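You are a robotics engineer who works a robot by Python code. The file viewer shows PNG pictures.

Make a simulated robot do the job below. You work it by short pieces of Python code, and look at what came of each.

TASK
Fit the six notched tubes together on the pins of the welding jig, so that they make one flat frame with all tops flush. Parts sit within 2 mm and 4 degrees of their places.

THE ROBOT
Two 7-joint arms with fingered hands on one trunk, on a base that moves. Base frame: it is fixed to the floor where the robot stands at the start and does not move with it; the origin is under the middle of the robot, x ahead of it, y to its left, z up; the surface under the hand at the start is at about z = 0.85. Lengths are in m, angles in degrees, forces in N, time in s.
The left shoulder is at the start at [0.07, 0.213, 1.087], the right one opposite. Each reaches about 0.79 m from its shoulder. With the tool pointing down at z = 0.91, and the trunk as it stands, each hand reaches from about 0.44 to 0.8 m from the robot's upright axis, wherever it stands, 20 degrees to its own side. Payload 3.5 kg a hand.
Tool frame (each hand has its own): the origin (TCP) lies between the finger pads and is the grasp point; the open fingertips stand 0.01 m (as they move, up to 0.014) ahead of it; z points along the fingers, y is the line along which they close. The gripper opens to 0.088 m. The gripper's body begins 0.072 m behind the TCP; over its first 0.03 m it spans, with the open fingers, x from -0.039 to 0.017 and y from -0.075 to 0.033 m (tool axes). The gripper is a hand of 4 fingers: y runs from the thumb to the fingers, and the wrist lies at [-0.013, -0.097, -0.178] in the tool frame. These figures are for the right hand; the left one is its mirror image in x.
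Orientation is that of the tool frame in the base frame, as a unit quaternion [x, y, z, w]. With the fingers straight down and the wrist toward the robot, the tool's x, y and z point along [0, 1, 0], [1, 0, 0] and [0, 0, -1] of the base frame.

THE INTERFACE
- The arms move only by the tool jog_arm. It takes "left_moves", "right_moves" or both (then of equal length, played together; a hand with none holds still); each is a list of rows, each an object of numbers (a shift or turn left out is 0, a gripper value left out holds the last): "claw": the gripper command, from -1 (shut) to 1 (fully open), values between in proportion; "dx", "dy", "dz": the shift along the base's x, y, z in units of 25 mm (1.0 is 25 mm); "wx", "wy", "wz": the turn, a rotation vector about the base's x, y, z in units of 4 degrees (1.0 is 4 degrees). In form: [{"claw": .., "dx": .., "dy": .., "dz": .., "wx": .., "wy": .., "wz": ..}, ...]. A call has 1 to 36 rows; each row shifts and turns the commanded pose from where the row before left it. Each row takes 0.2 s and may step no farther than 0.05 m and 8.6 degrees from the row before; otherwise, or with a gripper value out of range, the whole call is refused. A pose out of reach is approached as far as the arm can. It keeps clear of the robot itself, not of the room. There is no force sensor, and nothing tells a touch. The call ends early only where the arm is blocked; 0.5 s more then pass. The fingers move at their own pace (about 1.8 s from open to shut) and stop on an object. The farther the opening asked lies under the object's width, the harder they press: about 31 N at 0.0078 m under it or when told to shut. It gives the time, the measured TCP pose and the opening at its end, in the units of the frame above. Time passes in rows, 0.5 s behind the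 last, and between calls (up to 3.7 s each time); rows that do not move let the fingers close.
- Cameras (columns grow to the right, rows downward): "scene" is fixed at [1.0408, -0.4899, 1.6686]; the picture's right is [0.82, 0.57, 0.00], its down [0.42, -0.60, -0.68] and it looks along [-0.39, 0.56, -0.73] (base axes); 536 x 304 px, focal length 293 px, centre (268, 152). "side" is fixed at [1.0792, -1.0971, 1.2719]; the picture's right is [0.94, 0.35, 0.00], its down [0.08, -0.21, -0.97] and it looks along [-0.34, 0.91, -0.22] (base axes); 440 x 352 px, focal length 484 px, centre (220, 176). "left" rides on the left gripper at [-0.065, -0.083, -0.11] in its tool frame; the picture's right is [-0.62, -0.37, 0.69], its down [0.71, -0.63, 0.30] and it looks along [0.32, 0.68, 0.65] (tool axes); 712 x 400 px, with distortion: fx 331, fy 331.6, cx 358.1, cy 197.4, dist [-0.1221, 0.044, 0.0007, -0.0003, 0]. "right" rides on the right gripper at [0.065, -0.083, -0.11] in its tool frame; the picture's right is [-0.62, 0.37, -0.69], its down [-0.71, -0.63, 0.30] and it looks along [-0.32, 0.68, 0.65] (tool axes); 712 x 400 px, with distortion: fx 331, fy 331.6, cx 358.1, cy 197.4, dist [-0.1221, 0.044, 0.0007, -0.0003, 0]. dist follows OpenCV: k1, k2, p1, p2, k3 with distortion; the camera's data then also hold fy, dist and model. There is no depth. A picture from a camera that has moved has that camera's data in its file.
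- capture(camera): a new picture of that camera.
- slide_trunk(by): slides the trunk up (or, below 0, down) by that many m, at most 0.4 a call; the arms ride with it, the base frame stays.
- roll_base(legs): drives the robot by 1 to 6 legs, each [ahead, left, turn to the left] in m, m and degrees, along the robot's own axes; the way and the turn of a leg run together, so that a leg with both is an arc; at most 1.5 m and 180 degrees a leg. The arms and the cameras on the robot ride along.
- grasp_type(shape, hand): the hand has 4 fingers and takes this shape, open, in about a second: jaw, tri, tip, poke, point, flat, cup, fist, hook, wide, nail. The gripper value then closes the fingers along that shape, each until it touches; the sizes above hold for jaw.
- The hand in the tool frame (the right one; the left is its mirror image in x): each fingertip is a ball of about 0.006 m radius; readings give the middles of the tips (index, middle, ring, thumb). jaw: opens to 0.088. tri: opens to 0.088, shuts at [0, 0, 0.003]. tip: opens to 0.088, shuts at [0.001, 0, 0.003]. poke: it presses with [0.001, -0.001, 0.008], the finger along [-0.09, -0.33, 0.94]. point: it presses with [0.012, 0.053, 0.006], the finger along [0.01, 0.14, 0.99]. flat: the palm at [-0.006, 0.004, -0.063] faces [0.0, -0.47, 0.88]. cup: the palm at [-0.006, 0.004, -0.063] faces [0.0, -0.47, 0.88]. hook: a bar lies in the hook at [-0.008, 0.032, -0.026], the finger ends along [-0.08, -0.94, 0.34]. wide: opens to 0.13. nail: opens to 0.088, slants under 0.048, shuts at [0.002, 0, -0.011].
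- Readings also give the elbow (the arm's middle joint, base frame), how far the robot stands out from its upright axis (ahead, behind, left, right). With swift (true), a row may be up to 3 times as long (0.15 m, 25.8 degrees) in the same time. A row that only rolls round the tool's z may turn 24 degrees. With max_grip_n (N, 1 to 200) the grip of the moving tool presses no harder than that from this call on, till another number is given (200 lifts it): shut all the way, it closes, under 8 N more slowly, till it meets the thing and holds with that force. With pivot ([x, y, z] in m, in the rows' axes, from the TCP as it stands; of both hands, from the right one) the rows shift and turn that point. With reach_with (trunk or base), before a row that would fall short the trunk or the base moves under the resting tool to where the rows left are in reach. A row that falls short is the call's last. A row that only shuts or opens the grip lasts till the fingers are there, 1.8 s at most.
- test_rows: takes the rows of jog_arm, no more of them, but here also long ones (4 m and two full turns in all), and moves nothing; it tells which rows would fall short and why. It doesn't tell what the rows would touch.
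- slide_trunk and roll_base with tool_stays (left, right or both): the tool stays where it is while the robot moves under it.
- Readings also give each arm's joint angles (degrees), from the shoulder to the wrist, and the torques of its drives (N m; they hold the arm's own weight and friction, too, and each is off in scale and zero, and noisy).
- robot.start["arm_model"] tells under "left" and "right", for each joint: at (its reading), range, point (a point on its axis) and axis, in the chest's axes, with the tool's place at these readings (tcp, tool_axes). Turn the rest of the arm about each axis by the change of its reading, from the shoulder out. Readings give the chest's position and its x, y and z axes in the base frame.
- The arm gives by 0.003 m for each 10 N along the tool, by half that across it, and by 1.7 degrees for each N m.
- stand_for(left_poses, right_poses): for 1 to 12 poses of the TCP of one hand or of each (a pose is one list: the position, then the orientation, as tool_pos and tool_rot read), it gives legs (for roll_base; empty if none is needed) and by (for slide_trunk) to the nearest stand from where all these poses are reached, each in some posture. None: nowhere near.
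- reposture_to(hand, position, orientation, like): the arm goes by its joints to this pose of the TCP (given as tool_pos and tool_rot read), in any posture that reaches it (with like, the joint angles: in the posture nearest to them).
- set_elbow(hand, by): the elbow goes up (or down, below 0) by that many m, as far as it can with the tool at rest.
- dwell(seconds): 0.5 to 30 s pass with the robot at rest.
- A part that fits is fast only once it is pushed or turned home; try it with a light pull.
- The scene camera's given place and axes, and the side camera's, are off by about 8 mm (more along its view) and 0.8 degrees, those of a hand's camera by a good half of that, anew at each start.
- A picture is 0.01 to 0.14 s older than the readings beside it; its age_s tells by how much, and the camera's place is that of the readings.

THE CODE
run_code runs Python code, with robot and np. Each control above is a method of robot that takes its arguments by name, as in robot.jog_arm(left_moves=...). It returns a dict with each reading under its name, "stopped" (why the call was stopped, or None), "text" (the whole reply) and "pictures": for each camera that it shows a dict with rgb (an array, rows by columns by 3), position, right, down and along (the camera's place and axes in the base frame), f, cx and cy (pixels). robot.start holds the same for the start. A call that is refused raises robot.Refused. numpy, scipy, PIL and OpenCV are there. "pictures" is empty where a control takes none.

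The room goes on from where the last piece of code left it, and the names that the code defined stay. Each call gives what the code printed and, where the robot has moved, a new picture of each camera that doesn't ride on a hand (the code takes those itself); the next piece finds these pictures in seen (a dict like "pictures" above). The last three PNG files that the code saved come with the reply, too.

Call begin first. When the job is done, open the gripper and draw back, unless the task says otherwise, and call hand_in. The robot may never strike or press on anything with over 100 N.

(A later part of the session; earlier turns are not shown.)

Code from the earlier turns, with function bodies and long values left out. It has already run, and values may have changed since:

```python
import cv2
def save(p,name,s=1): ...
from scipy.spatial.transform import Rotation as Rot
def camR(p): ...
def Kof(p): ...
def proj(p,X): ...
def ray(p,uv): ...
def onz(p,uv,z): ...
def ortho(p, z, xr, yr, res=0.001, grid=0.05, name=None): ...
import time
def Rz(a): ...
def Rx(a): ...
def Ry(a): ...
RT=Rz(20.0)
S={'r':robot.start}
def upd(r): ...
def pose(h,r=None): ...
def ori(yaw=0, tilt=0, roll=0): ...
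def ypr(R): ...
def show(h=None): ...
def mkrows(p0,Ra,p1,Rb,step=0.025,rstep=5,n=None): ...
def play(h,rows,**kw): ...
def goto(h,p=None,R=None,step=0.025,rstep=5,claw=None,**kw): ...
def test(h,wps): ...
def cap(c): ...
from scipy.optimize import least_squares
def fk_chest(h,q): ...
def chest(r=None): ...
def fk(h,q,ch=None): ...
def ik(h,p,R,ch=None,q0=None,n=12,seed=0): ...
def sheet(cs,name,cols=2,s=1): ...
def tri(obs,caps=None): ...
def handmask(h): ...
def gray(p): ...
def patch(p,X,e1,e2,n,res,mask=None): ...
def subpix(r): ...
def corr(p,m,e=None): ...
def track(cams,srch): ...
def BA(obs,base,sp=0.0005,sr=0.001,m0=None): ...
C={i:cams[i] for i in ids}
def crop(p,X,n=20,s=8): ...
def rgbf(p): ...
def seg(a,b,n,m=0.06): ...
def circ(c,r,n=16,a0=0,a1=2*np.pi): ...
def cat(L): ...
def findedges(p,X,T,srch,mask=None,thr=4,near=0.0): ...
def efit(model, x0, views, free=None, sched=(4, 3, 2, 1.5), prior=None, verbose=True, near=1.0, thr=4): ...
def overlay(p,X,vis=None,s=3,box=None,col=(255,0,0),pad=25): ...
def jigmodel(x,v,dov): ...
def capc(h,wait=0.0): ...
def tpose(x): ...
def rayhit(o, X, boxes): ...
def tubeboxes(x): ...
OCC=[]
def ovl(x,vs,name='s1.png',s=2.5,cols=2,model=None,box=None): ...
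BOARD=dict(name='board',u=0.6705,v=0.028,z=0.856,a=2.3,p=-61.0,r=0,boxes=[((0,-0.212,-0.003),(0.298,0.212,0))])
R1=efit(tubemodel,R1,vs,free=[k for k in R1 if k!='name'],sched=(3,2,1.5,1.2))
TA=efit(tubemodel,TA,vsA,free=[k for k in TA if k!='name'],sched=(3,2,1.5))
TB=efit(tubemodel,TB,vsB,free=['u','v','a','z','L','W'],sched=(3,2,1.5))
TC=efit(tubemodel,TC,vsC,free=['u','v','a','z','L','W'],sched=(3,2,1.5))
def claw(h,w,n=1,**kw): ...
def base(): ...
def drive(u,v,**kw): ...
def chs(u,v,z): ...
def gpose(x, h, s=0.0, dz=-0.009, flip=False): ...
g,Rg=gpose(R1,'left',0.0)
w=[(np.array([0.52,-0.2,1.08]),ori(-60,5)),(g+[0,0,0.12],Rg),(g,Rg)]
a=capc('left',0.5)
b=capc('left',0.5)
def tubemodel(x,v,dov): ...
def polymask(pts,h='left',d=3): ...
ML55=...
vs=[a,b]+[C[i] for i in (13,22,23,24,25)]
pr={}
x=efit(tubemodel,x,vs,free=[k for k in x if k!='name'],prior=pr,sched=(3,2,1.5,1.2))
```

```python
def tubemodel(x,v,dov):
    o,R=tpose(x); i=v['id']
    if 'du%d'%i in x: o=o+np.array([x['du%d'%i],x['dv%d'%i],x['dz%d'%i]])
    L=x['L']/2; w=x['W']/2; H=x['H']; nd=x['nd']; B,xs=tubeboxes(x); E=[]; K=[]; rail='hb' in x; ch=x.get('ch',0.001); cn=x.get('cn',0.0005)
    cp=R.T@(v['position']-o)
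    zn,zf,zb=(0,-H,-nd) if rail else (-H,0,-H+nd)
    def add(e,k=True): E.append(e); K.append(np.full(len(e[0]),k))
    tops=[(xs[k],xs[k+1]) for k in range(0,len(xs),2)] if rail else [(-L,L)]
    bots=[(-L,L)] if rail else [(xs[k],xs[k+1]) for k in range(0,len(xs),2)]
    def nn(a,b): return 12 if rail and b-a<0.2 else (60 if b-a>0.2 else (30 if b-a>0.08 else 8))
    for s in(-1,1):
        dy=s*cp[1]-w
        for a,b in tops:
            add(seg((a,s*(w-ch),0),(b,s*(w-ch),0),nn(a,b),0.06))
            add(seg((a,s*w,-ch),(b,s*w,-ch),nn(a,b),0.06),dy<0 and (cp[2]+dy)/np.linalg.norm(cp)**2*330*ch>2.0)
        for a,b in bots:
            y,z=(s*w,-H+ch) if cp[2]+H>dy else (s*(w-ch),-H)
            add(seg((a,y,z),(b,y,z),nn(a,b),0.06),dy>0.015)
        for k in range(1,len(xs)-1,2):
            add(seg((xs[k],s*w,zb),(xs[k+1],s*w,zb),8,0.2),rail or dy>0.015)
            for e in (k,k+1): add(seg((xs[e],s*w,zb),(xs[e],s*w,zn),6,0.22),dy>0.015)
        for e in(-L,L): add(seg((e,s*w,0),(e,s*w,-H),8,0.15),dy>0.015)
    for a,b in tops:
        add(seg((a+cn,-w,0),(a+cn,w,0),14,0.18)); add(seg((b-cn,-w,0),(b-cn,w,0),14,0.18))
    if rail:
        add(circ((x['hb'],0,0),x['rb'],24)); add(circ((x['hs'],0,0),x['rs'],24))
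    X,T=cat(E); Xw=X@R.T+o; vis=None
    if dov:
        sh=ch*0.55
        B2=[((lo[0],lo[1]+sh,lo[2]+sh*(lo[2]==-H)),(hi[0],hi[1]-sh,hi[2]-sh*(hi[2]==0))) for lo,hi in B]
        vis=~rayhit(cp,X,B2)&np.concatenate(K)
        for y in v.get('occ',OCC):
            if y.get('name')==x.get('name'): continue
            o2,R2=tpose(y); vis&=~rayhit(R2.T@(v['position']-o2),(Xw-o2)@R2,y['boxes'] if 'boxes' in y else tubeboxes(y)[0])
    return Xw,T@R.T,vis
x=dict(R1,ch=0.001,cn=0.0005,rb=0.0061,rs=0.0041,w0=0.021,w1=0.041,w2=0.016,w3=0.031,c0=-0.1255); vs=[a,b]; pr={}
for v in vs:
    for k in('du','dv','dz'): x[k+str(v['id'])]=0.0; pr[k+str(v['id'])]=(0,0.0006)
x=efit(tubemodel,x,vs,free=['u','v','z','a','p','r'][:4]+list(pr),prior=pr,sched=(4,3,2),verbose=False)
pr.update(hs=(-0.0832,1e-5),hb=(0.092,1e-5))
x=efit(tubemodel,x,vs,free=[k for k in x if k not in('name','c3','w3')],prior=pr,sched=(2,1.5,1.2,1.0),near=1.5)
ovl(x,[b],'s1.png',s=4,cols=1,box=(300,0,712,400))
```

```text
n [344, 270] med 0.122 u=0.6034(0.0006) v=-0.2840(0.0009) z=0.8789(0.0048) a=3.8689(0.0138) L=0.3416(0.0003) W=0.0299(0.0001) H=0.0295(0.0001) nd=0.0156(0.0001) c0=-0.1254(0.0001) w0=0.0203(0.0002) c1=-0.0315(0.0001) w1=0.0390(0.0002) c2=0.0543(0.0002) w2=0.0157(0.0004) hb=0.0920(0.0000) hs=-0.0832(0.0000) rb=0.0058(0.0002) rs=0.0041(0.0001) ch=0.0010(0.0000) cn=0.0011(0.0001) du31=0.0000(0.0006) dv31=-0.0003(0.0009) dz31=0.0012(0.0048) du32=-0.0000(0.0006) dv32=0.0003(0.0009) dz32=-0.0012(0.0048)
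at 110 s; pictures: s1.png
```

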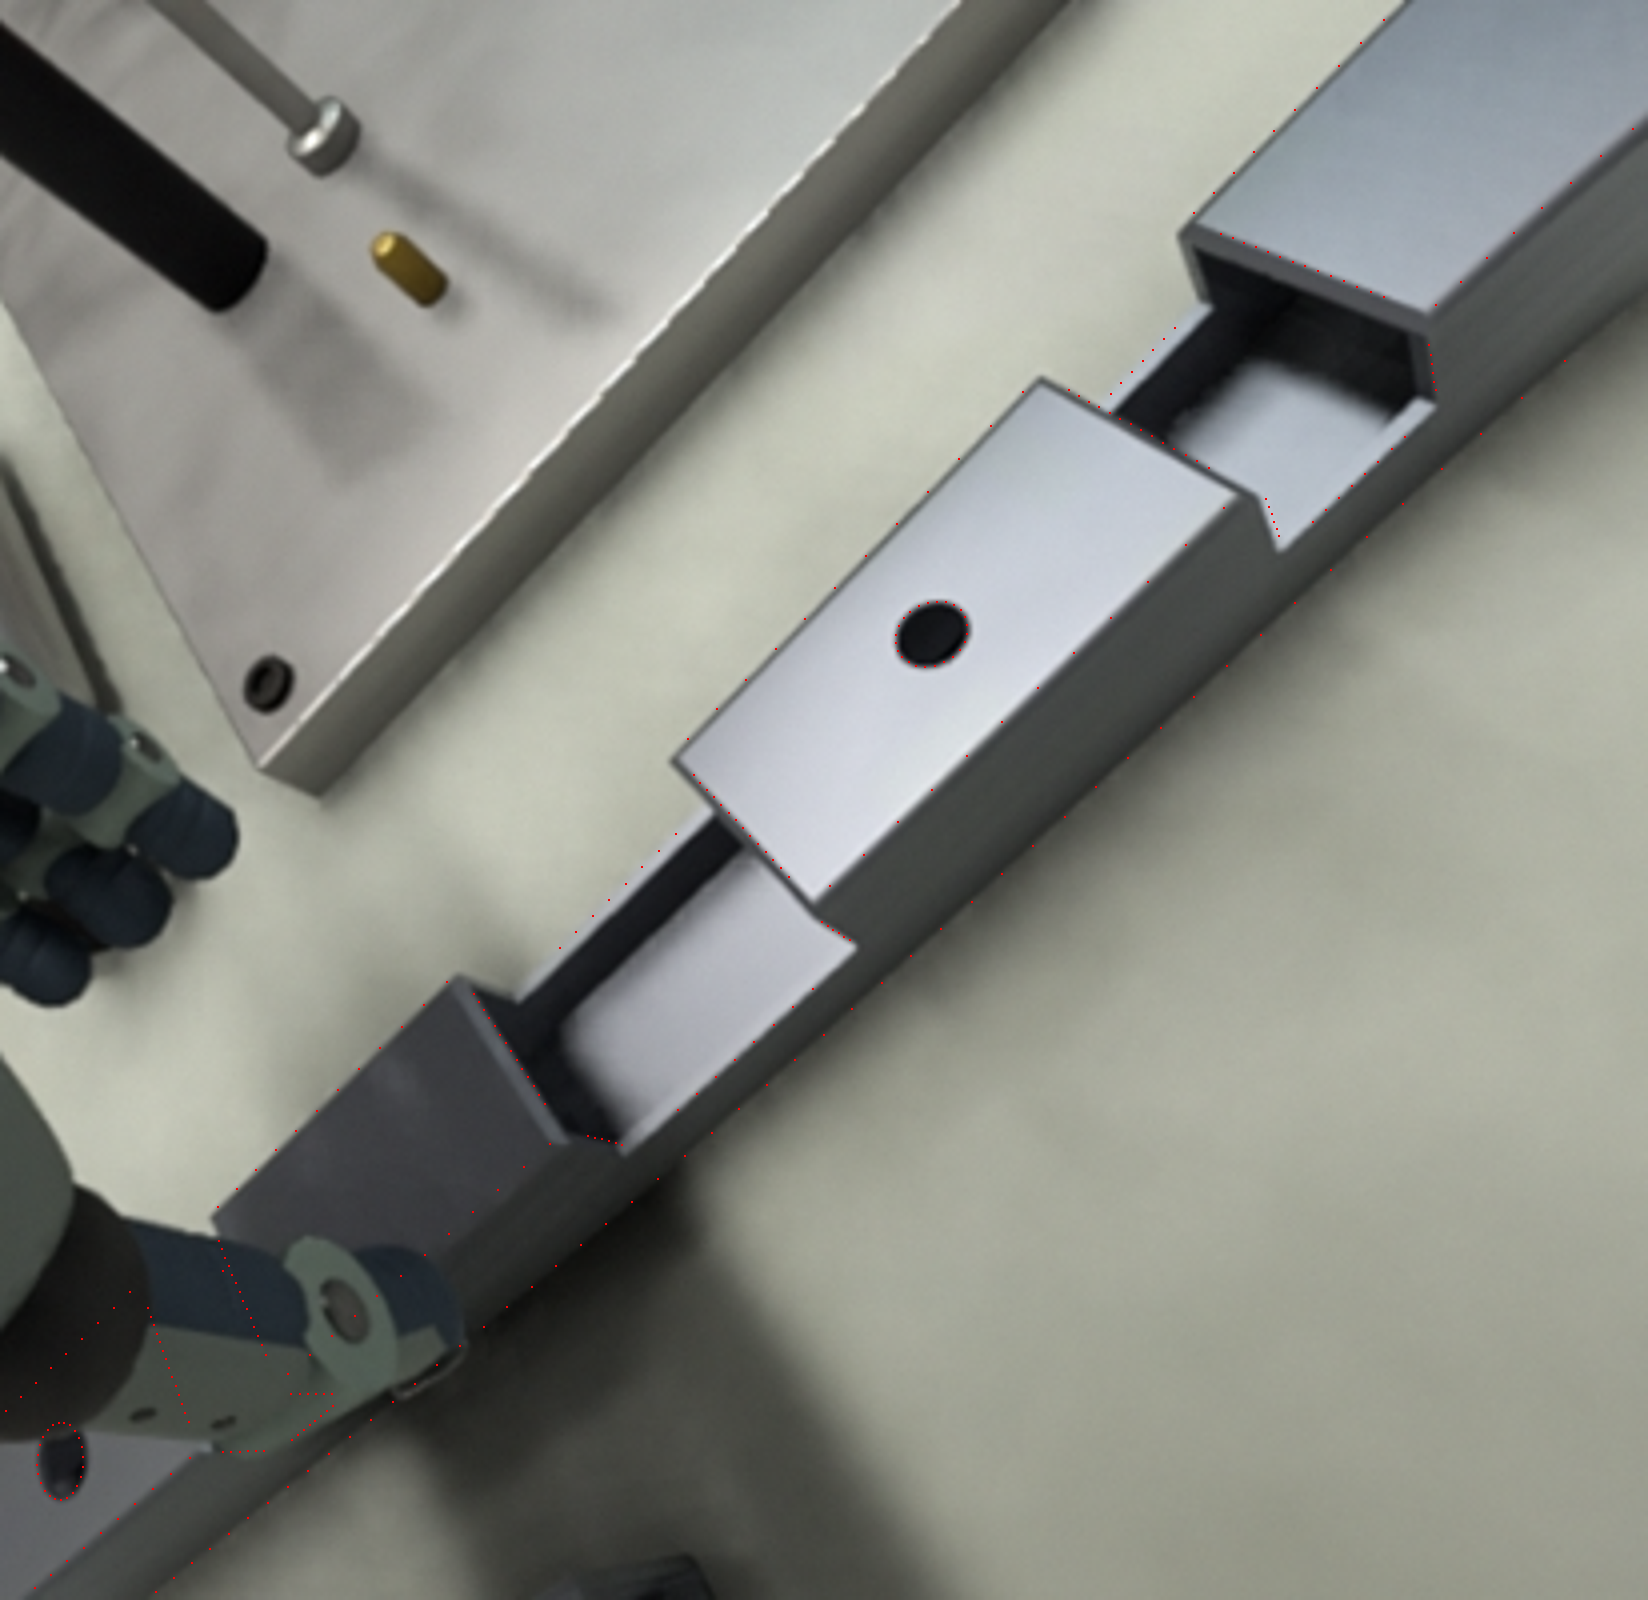

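```python
SH=dict(ch=0.001,cn=0.001)
R1.update(SH); R1.update(u=0.6033,v=-0.2841,z=0.8785,a=3.87,L=0.3415,w0=0.0207,w1=0.0403,w2=0.0157,w3=0.0305,c0=-0.1254,c1=-0.031,c2=0.0543,c3=0.1335,rb=0.0061,rs=0.0041,nd=0.0154)
for t_ in (TA,TB,TC): t_.update(SH)
R2=dict(R1,name='R2',u=0.9224,v=-0.13,a=90.4)
g,Rg=gpose(R1,'left',0.0,dz=-0.011)
goto('left',g,Rg,step=0.012); show('left')
c0=capc('left',0.5); tq0=S['r']['left_joint torques']
claw('left',0,2); show('left'); print(S['r']['left_fingertips'])
c1=capc('left',0.5)
goto('left',g+[0,0,0.03],Rg,step=0.006); c2=capc('left',0.8); show('left'); print(S['r']['left_fingertips'],tq0,S['r']['left_joint torques'])
sheet([c0,c1,c2],'s1.png')
```

```text
left [ 0.6039 -0.2858  0.8665] ypr [-86.46   0.11   0.02] w 0.0547 q [95.5, 22.3, 56.0, 69.0, 25.7, -34.4, -111.7] elb [ 0.393 -0.059  1.196]
base [ 0.0462 -0.3577] 0.1999999999999993 chest z 1.1862 t 111.6
left [ 0.6035 -0.2854  0.8666] ypr [-86.57   0.09   0.14] w 0.0223 q [95.5, 22.4, 55.9, 69.0, 25.8, -34.4, -111.8] elb [ 0.4   -0.056  1.195]
base [ 0.0462 -0.3577] 0.1999999999999993 chest z 1.1861 t 114.0
[[-0.0039, 0.0164, 0.0032], [0.0094, 0.017, 0.0029], [0.0235, 0.017, 0.0012], [0.0004, -0.0201, 0.0024]]
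left [ 0.6046 -0.2842  0.8962] ypr [-85.76   0.02  -0.11] w 0.018 q [99.6, 23.8, 56.4, 72.3, 27.5, -34.7, -109.4] elb [ 0.392 -0.049  1.215]
base [ 0.0462 -0.3577] 0.1999999999999993 chest z 1.1861 t 116.9
[[-0.0033, 0.0172, 0.0032], [0.0086, 0.0159, 0.0026], [0.0233, 0.015, 0.001], [0.0011, -0.0203, 0.002]] [15.96, -0.13, 4.68, -1.89, -0.69, -0.1, -0.02] [17.56, -0.38, 6.31, -2.53, -1.22, -0.26, 0.03]
at 117 s; pictures: scene, side, s1.png
```

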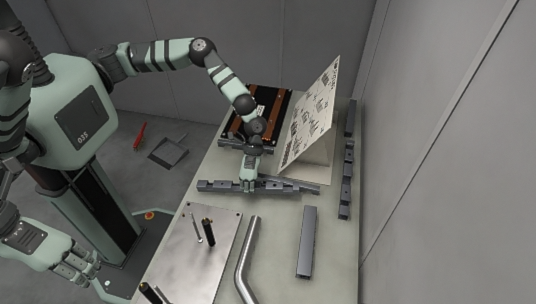

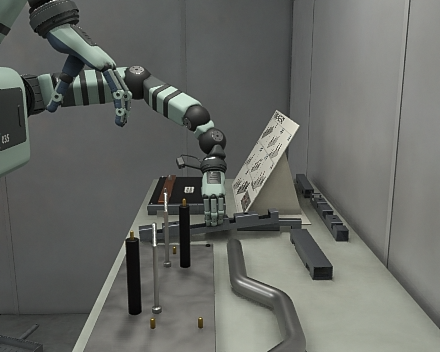

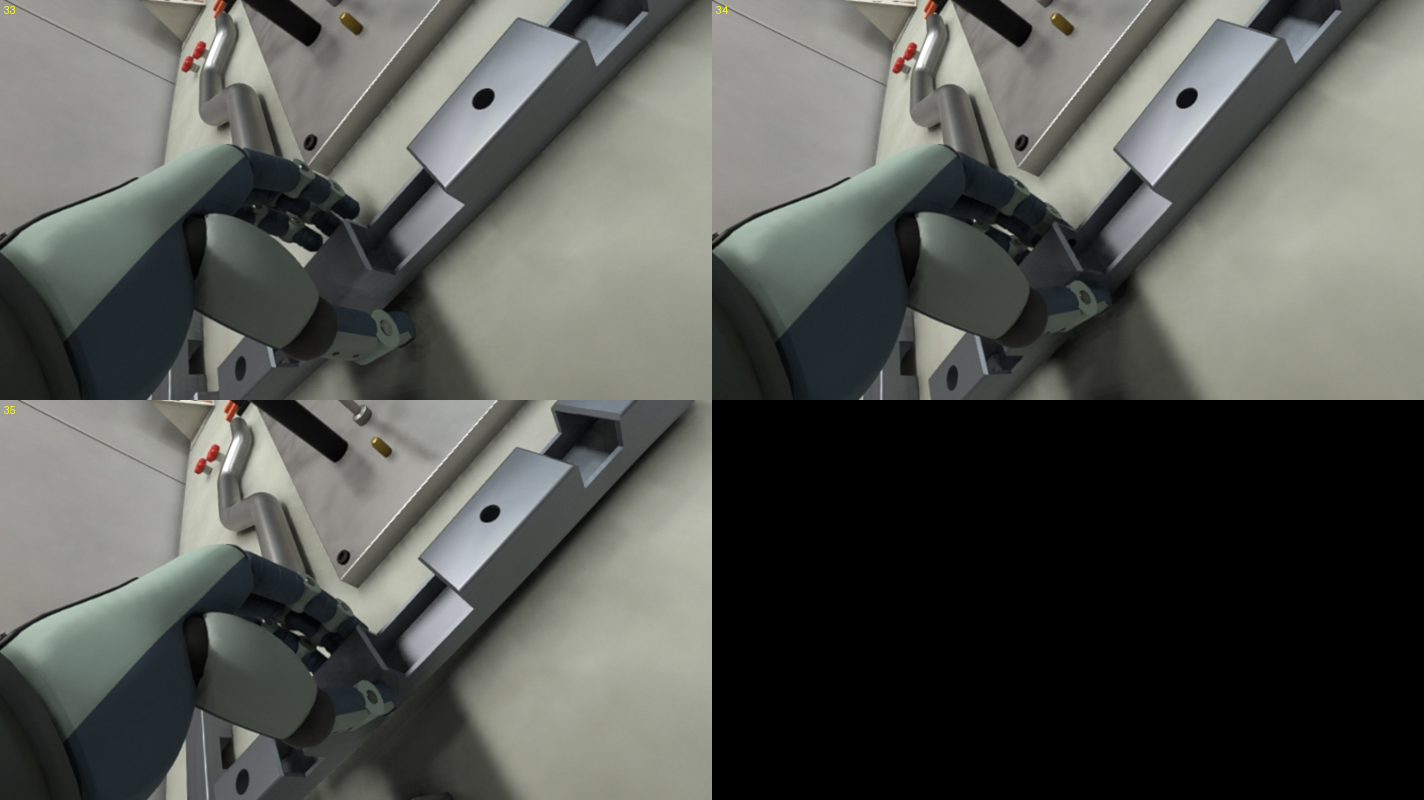

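```python
ML30=polymask([(0,240),(130,175),(215,143),(250,146),(310,170),(345,200),(372,228),(345,240),(322,262),(335,292),(375,280),(402,290),(400,312),(360,335),(310,352),(280,345),(195,310),(185,350),(150,400),(0,400)])
for c in (c1,c2): c['mask']=ML30
c0['mask']=ML55
P6=['u','v','z','a','p','r']
R1.update(p=0.0,r=0.0)
x0=efit(tubemodel,R1,[c0],free=P6,sched=(6,4,3,2,1.5))
x1=efit(tubemodel,x0,[c1],free=P6,sched=(8,6,4,3,2,1.5))
def pnp(x,v,pts,uv,free=P6):
    pts=np.array(pts,float); uv=np.array(uv,float)
    def f(z):
        y=dict(x); y.update(zip(free,z)); o,R=tpose(y); return (proj(v,pts@R.T+o)-uv).ravel()
    s=least_squares(f,[x[k] for k in free],x_scale='jac'); y=dict(x); y.update(zip(free,map(float,s.x))); print('pnp',np.abs(s.fun).max().round(1),[round(y[k],4) for k in free]); return y
x2=pnp(x1,c2,[(-0.0832,0,0),(0.092,0,0),(-0.052,-0.014,0),(-0.052,0.014,0),(-0.114,-0.014,0),(-0.114,0.014,0)],[(489,113),(241,381),(419,157),(455,190),(518,48),(573,66)])
x2=efit(tubemodel,x2,[c2],free=P6,sched=(4,3,2,1.5))
ims=[overlay(c,*tubemodel(x,c,True)[::2],s=2,box=(0,0,712,400)) for x,c in((x1,c1),(x2,c2))]
sheet(ims,'s1.png',cols=1)
```

```text
n [217] med 0.198 u=0.6027(0.0000) v=-0.2841(0.0001) z=0.8794(0.0001) a=3.8819(0.0352) p=-0.0122(0.0400) r=-0.7048(0.0996)
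n [214] med 0.185 u=0.6053(0.0000) v=-0.2812(0.0001) z=0.8786(0.0001) a=6.1612(0.0367) p=0.0020(0.0389) r=-0.7320(0.1062)
pnp 1.7 [0.6039, -0.2826, 0.8998, 8.8776, -5.3561, 3.3736]
n [242] med 0.221 u=0.6035(0.0000) v=-0.2824(0.0001) z=0.8996(0.0001) a=9.2523(0.0333) p=-5.1513(0.0397) r=0.4601(0.1217)
at 117 s; pictures: s1.png
```

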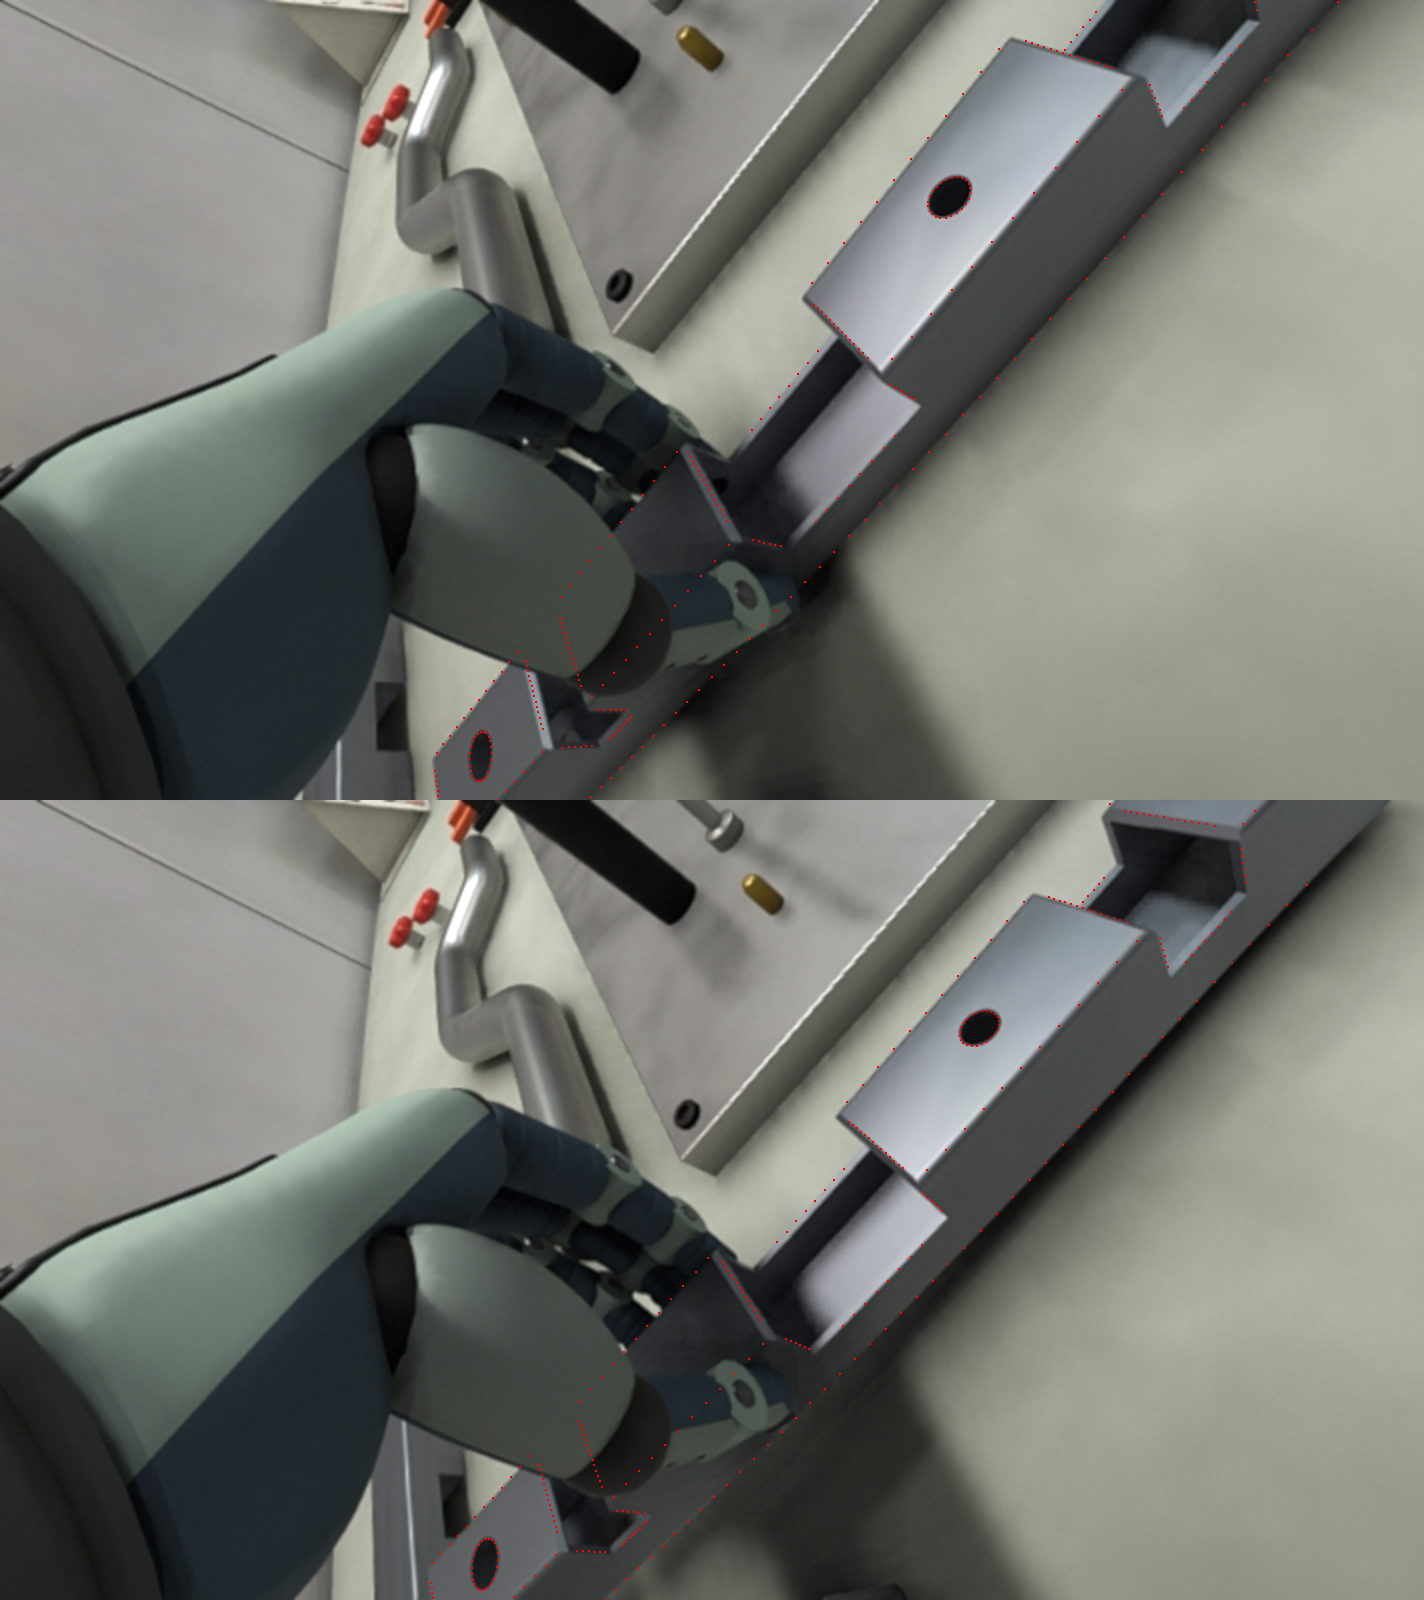

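```python
c3=capc('left',1.0); c3['mask']=ML30
x3=efit(tubemodel,x2,[c3],free=P6,sched=(6,4,3,2,1.5)); print(S['r']['left_fingertips'],S['r']['left_gripper_width'],S['r']['left_joint torques'],S['r']['clock'])
goto('left',g+[0,0,0.0095],ori(-86.1-4),step=0.004)
c4=capc('left',0.5); c4['mask']=ML30
x4=efit(tubemodel,dict(x1,a=5.2),[c4],free=P6,sched=(8,6,4,3,2,1.5)); print(S['r']['left_fingertips'],S['r']['left_gripper_width'],S['r']['left_joint torques']); show('left')
ovl(x4,[c4],'s1.png',s=2,cols=1,box=(0,0,712,400))
```

```text
n [241] med 0.186 u=0.6035(0.0000) v=-0.2824(0.0000) z=0.8996(0.0001) a=9.2468(0.0317) p=-5.0689(0.0385) r=0.2518(0.1132)
[[-0.0033, 0.0172, 0.0032], [0.0086, 0.0159, 0.0026], [0.0233, 0.015, 0.001], [0.0011, -0.0203, 0.002]] 0.018 [18.01, -0.36, 6.4, -2.73, -1.19, -0.32, 0.01] 117.9
n [207] med 0.197 u=0.6020(0.0000) v=-0.2827(0.0001) z=0.8809(0.0001) a=5.0507(0.0360) p=-0.8874(0.0417) r=-0.1166(0.1252)
[[-0.0033, 0.0172, 0.0032], [0.0086, 0.0159, 0.0026], [0.0233, 0.015, 0.001], [0.0, -0.0202, 0.0026]] 0.018 [17.85, 0.13, 5.95, -2.41, -1.05, -0.32, -0.01]
left [ 0.6019 -0.284   0.8777] ypr [-90.3    0.13  -0.09] w 0.018 q [97.6, 21.5, 54.1, 68.5, 25.6, -38.3, -113.2] elb [ 0.398 -0.061  1.206]
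base [ 0.0462 -0.3577] 0.1999999999999993 chest z 1.1852 t 119.7
at 120 s; pictures: scene, side, s1.png
```

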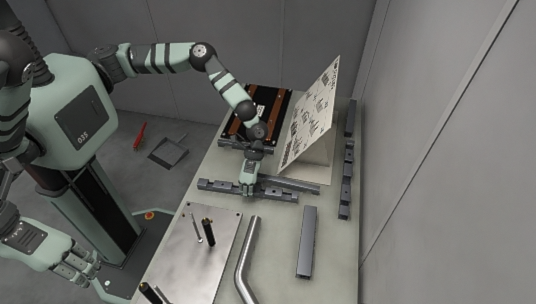

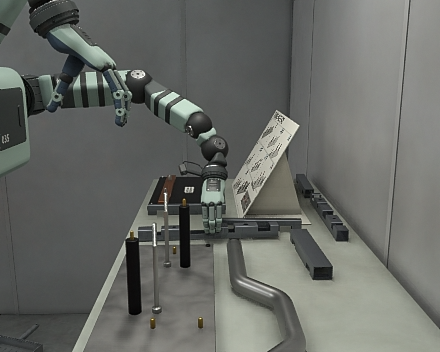

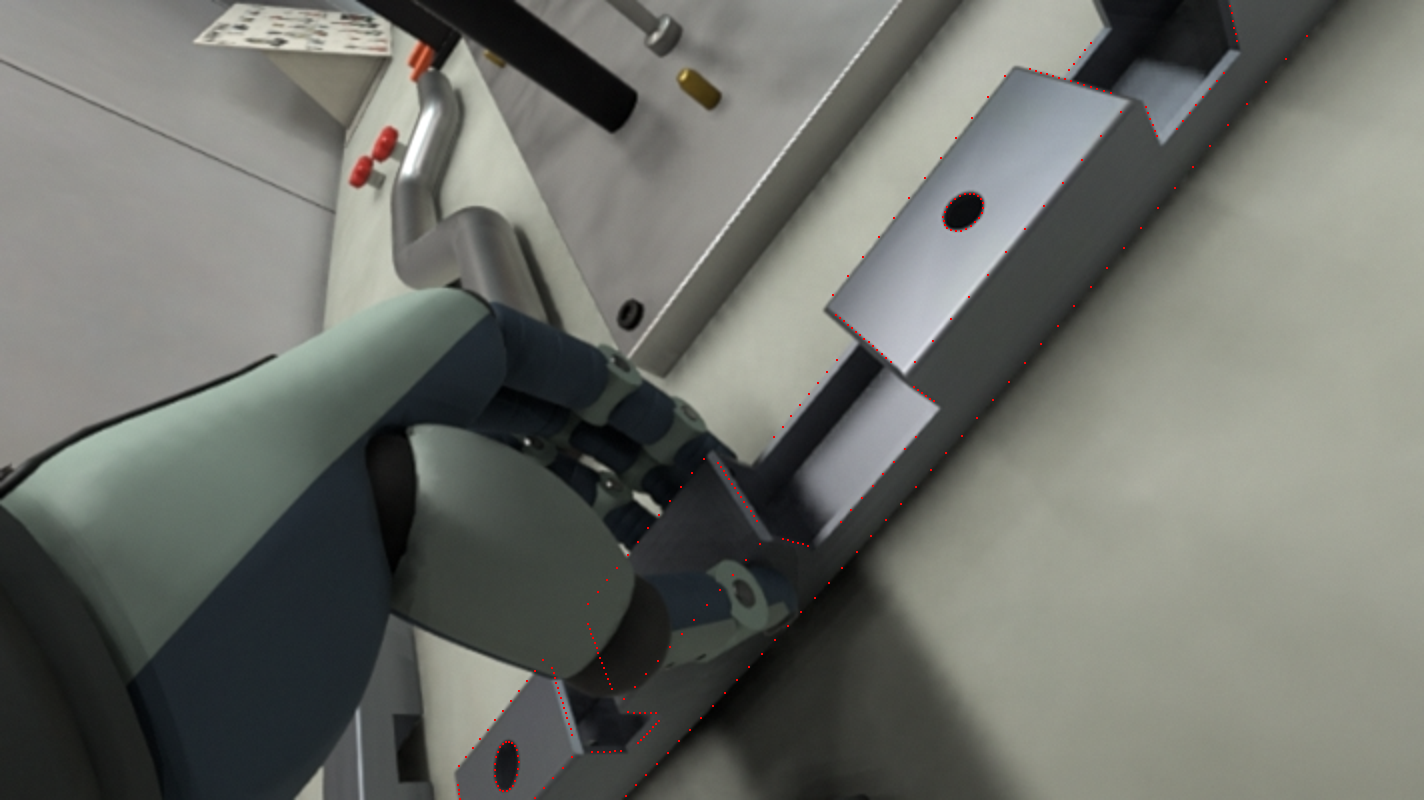

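```python
print(c1['rd']['left_gripper_width'],c1['rd']['left_fingertips'])
goto('left',pose('left')[0]+[0,0,-0.003],None,step=0.002)
claw('left',0.055,1)
c5=capc('left',0.3); c5['mask']=ML55
x5=efit(tubemodel,dict(x4,z=0.8785,p=0),[c5],free=P6,sched=(8,6,4,3,2,1.5))
R1.update(u=x5['u'],v=x5['v'],a=x5['a'])
g,Rg=gpose(R1,'left',-0.001,dz=-0.013)
goto('left',g+[0,0,0.06],Rg,step=0.015)
upd(robot.grasp_type(shape='tri',hand='left')); claw('left',0.055,1)
goto('left',g+[0,0,0.02],Rg,step=0.015); goto('left',g,Rg,step=0.008)
def inhand(x,c):
    o,R=tpose(x); t=c['tR'].T@(o-c['tp']); 
    return t*1000, x['a']-90-ypr(c['tR'])[0]
def rep(x,c,h='left'): print('   inhand',*inhand(x,c),'w',c['rd'][h+'_gripper_width'],c['rd'][h+'_fingertips'])
claw('left',0,1)
c6=capc('left',1.5); c6['mask']=ML30
x6=efit(tubemodel,R1,[c6],free=P6,sched=(8,6,4,3,2,1.5)); rep(x6,c6)
goto('left',g+[0,0,0.02],Rg,step=0.003)
c7=capc('left',0.8); c7['mask']=ML30
x7=efit(tubemodel,dict(x6,z=x6['z']+0.018),[c7],free=P6,sched=(12,8,6,4,3,2,1.5)); rep(x7,c7)
ims=[overlay(c,*tubemodel(x,c,True)[::2],s=2,box=(0,0,712,400)) for x,c in((x6,c6),(x7,c7))]
sheet(ims,'s1.png',cols=1)
```

```text
0.0197 [[-0.001, 0.0155, 0.0033], [0.0103, 0.0158, 0.0029], [0.0226, 0.0166, 0.0011], [0.0004, -0.0201, 0.0024]]
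Traceback (most recent call last):
  File "code25", line 5, in <module>
    c5=capc('left',0.3); c5['mask']=ML55
  File "code12", line 8, in capc
    if wait: upd(robot.dwell(seconds=wait))
                 ~~~~~~~~~~~^^^^^^^^^^^^^^
Refused: 0.3 is not a number from 0.5 to 30
at 122 s; pictures: scene, side
```

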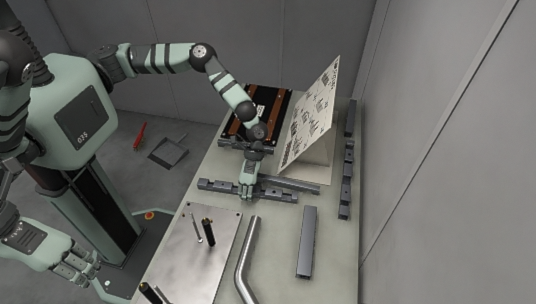

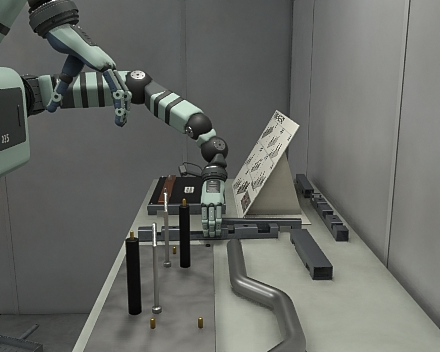

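```python
c5=capc('left',0.5); c5['mask']=ML55
x5=efit(tubemodel,dict(x4,z=0.8785,p=0),[c5],free=P6,sched=(8,6,4,3,2,1.5))
R1.update(u=x5['u'],v=x5['v'],a=x5['a'])
g,Rg=gpose(R1,'left',-0.001,dz=-0.013)
goto('left',g+[0,0,0.06],Rg,step=0.015)
upd(robot.grasp_type(shape='tri',hand='left')); claw('left',0.055,1)
goto('left',g+[0,0,0.02],Rg,step=0.015); goto('left',g,Rg,step=0.008)
def inhand(x,c):
    o,R=tpose(x); t=c['tR'].T@(o-c['tp']); 
    return t*1000, x['a']-90-ypr(c['tR'])[0]
def rep(x,c,h='left'): print('   inhand',*inhand(x,c),'w',c['rd'][h+'_gripper_width'],c['rd'][h+'_fingertips'])
claw('left',0,1)
c6=capc('left',1.5); c6['mask']=ML30
x6=efit(tubemodel,R1,[c6],free=P6,sched=(8,6,4,3,2,1.5)); rep(x6,c6)
goto('left',g+[0,0,0.02],Rg,step=0.003)
c7=capc('left',0.8); c7['mask']=ML30
x7=efit(tubemodel,dict(x6,z=x6['z']+0.018),[c7],free=P6,sched=(12,8,6,4,3,2,1.5)); rep(x7,c7)
ims=[overlay(c,*tubemodel(x,c,True)[::2],s=2,box=(0,0,712,400)) for x,c in((x6,c6),(x7,c7))]
sheet(ims,'s1.png',cols=1)
```

```text
n [224] med 0.182 u=0.6027(0.0001) v=-0.2823(0.0001) z=0.8782(0.0001) a=4.9476(0.0428) p=-0.1677(0.0534) r=-0.6616(0.1153)
n [227] med 0.168 u=0.6033(0.0000) v=-0.2810(0.0001) z=0.8784(0.0001) a=4.4070(0.0325) p=0.0029(0.0359) r=-0.7466(0.1051)
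   inhand [  1.4186  -2.0329 -14.4802] -0.3027150905260356 w 0.0202 [[-0.0064, 0.0175, 0.0029], [0.0097, 0.0171, 0.0023], [0.0204, -0.0043, -0.0532], [0.0002, -0.0192, 0.0024]]
n [166] med 0.394 u=0.6019(0.0001) v=-0.2836(0.0001) z=0.8949(0.0001) a=0.8455(0.0505) p=-0.3848(0.0566) r=0.0826(0.1422)
   inhand [ 1.7548  1.5578 -8.0656] -4.112736343185659 w 0.0192 [[-0.0048, 0.0173, 0.0032], [0.007, 0.0166, 0.0028], [0.0209, -0.0034, -0.0552], [0.002, -0.0194, 0.0026]]
at 134 s; pictures: scene, side, s1.png
```

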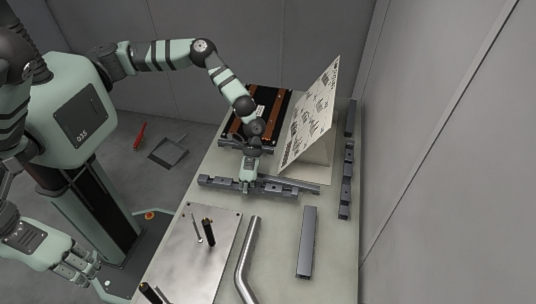

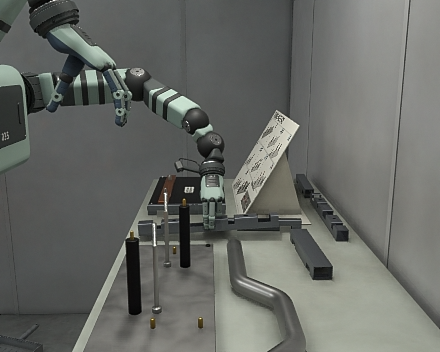

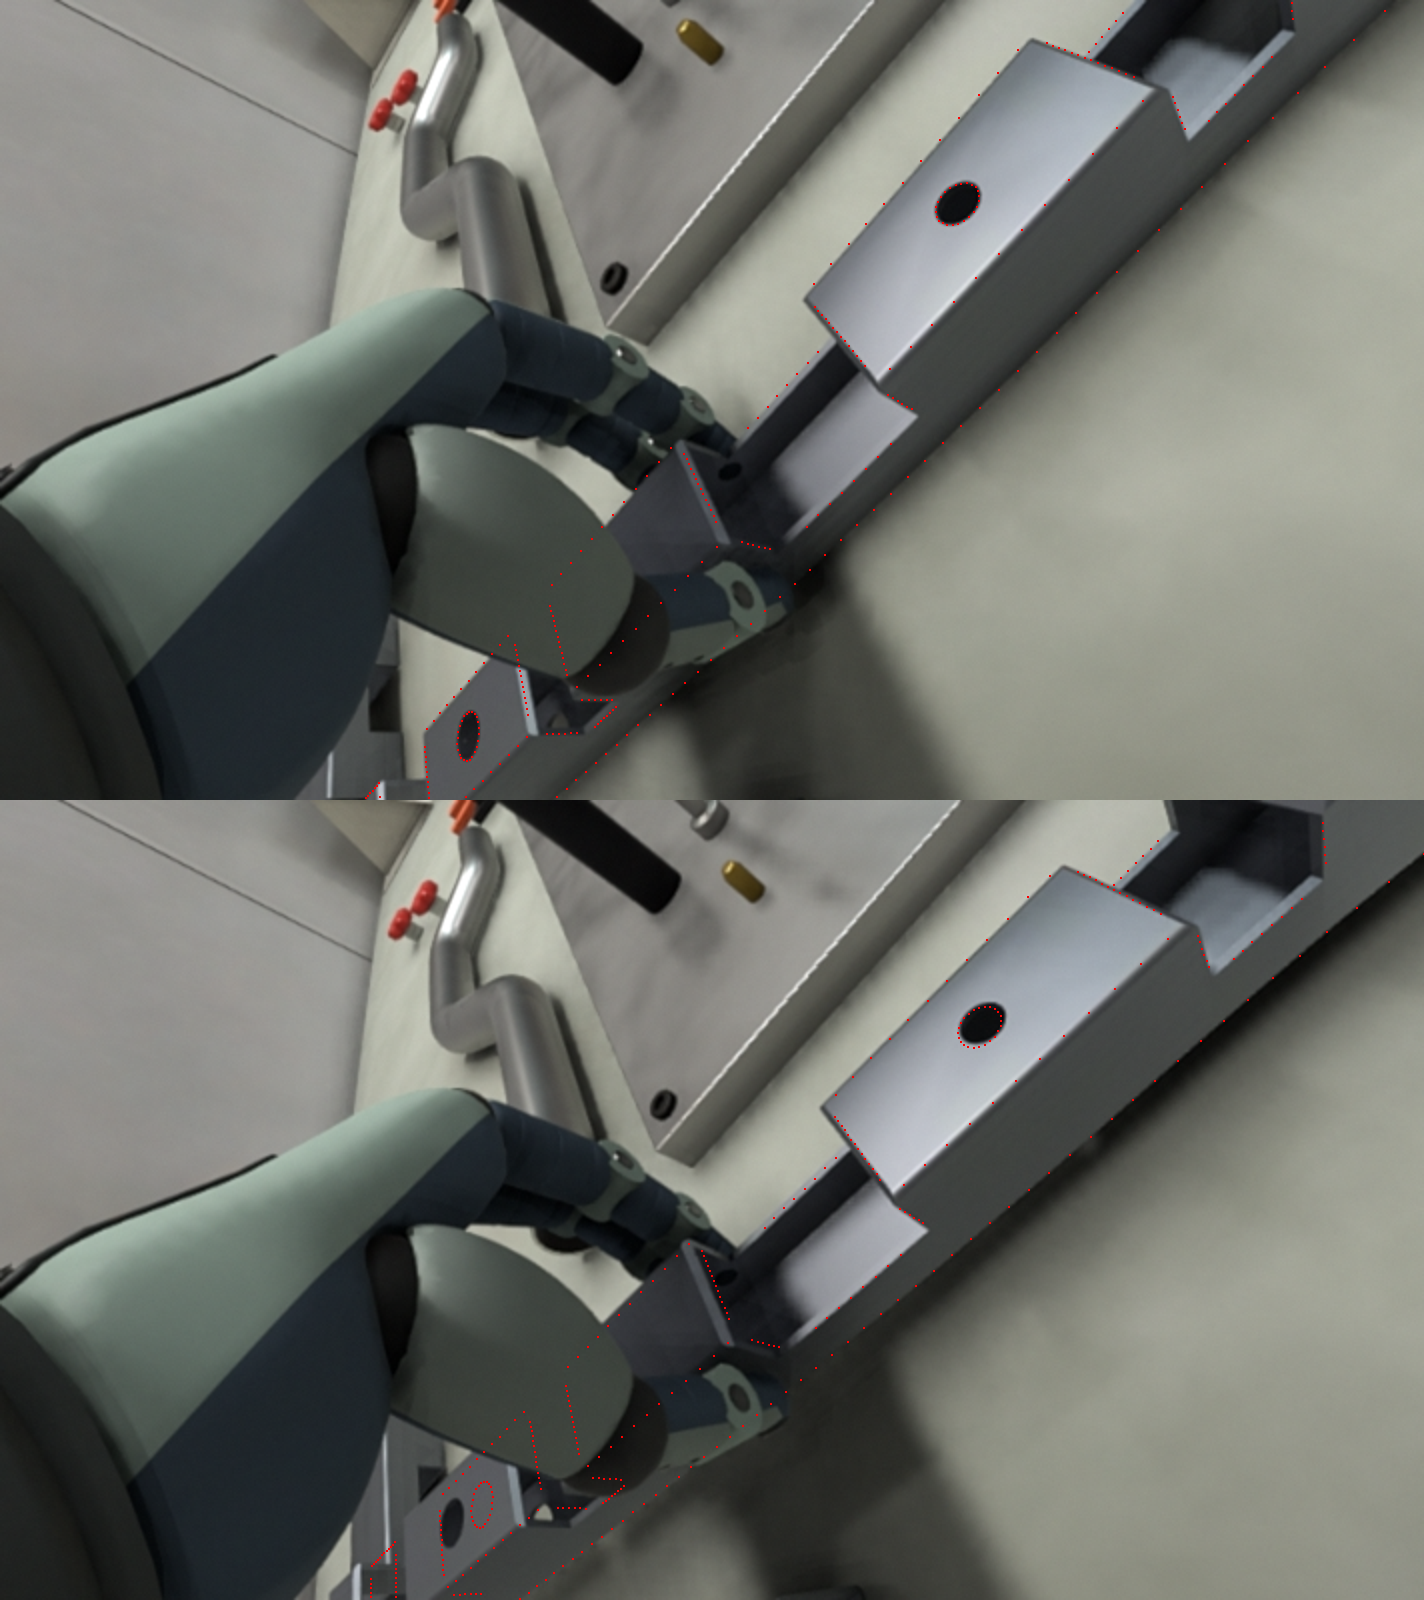

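```python
def gradimg(p):
    if 'gx' not in p:
        im=cv2.GaussianBlur(p['rgb'].astype(np.float32),(0,0),0.8)
        p['gx']=cv2.Sobel(im,cv2.CV_32F,1,0)/8; p['gy']=cv2.Sobel(im,cv2.CV_32F,0,1)/8
    return p['gx'],p['gy']
def score(x,vs):
    s=0;n=0
    for v in vs:
        X,T,vis=tubemodel(x,v,True); q,nn,ok,g=findedges(v,X[vis],T[vis],1.5,near=1.5,thr=2.5)
        uv=proj(v,X[vis]); d=np.abs(((uv-q)*nn).sum(1))
        s+=(ok*np.exp(-(d/0.7)**2)*np.minimum(g/10,1)**.5).sum(); n+=ok.sum()
    return s
def track6(x0,vs,spread=(3,3,3,3,3,2),n=14,free=P6,seed=0,prior=None):
    rng=np.random.default_rng(seed); best=[]
    sp=dict(zip(P6,np.array(spread)*np.array([.001,.001,.001,1,1,1])))
    for k in range(n):
        y=dict(x0)
        if k: 
            for q in free: y[q]=y[q]+rng.normal()*sp[q]
        try: y=efit(tubemodel,y,vs,free=free,sched=(12,8,5,3,2),verbose=False,prior=prior)
        except Exception as e: continue
        best.append((score(y,vs),y))
    best.sort(key=lambda b:-b[0]); print('scores',[round(b[0]) for b in best[:6]],end=' ')
    return efit(tubemodel,best[0][1],vs,free=free,sched=(2,1.5,1.2),prior=prior)
t=time.time(); x7=track6(dict(x7,a=-2),[c7]); rep(x7,c7); print(time.time()-t)
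ovl(x7,[c7],'s1.png',s=2,cols=1,box=(0,0,712,400))
```

```text
scores [177, 176, 113, 112, 111, 87] n [221] med 0.177 u=0.6012(0.0000) v=-0.2803(0.0001) z=0.9002(0.0001) a=2.5888(0.0357) p=-3.2601(0.0395) r=-0.5132(0.1039)
   inhand [  1.2665  -1.8178 -13.4138] -2.3694073755986693 w 0.0192 [[-0.0048, 0.0173, 0.0032], [0.007, 0.0166, 0.0028], [0.0209, -0.0034, -0.0552], [0.002, -0.0194, 0.0026]]
10.381291627883911
at 134 s; pictures: s1.png
```

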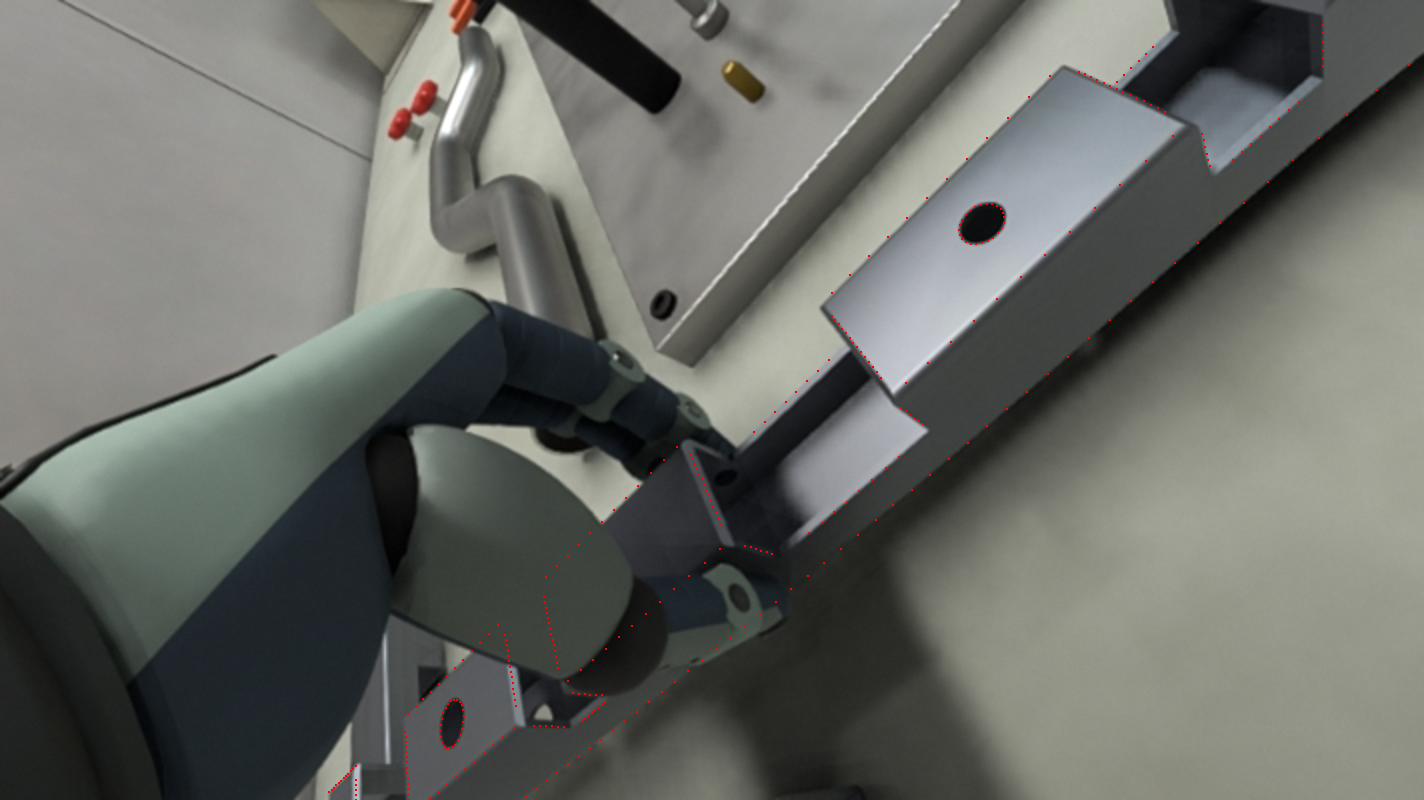

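```python
def setpose(x,o,R):
    a,p,r=Rot.from_matrix(R).as_euler('ZYX',degrees=True); return dict(x,u=float(o[0]),v=float(o[1]),z=float(o[2]),a=float(a),p=float(p),r=float(r))
def carry(x,c_from,c_to):
    # pose of a held part after the hand went from picture c_from to picture c_to
    o,R=tpose(x); Ra=camR(c_from); Rb=camR(c_to); D=Rb.T@Ra
    return setpose(x,c_to['position']+D@(o-c_from['position']),D@R)
def moveobj(h,x,tgt,step=0.02,rstep=4,**kw):
    o,R=tpose(x); y=dict(x); y.update(tgt); o2,R2=tpose(y); D=R2@R.T
    p,Rt=pose(h); rows=mkrows(p,Rt,o2+D@(p-o),D@Rt,step,rstep)
    play(h,rows,**kw); return y
def fmt(x): return 'u=%.4f v=%.4f z=%.4f a=%.2f p=%.2f r=%.2f'%tuple(x[k] for k in P6)
y=moveobj('left',x7,dict(z=0.95,p=0,r=0),step=0.008)
c8=capc('left',0.8); c8['mask']=ML30
x8=track6(carry(x7,c7,c8),[c8],n=4); rep(x8,c8)
y=moveobj('left',x8,dict(u=0.53,v=-0.19,z=0.96),step=0.012)
y=moveobj('left',y,dict(a=50),rstep=3)
y=moveobj('left',y,dict(a=91.9,u=0.52,v=-0.12),rstep=3)
c9=capc('left',0.8); c9['mask']=ML30
x9=track6(carry(x8,c8,c9),[c9],n=4); rep(x9,c9); show()
ovl(x9,[c9],'s1.png',s=2,cols=1,box=(0,0,712,400))
```

```text
scores [166, 166, 46, 29] n [223] med 0.213 u=0.6015(0.0000) v=-0.2805(0.0001) z=0.9499(0.0001) a=3.1518(0.0341) p=0.5679(0.0432) r=0.6024(0.1071)
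   inhand [ -0.5836  -1.7135 -13.6564] -2.1556668879183434 w 0.0187 [[-0.009, 0.0161, 0.0025], [0.0118, 0.0164, 0.0039], [0.0209, -0.0034, -0.0552], [0.0, -0.021, 0.0014]]
scores [31, 29, 29, 22] n [48] med 0.257 u=0.5215(0.0002) v=-0.1204(0.0001) z=0.9617(0.0002) a=90.0509(0.1207) p=0.5258(0.1247) r=-4.4032(0.4760)
   inhand [  1.284   -0.4194 -15.4102] -3.766648421488907 w 0.018 [[-0.0049, 0.0173, 0.0041], [0.0062, 0.0151, 0.0035], [0.0209, -0.0034, -0.0552], [-0.006, -0.0197, 0.002]]
left [ 0.5219 -0.1226  0.9464] ypr [ 3.82  0.32 -3.49] w 0.018 q [115.7, 57.2, 58.5, 124.8, 57.3, 27.0, -23.8] elb [0.284 0.088 1.25 ]
right [ 0.4453 -0.7163  1.2011] ypr [ 0.76  9.93 -0.16] w 0.0875 q [147.5, -17.3, -81.2, 107.5, -81.9, -27.6, -0.5] elb [ 0.273 -0.513  1.431]
base [ 0.0462 -0.3577] 0.1999999999999993 chest z 1.1866 t 148.1
at 148 s; pictures: scene, side, s1.png
```

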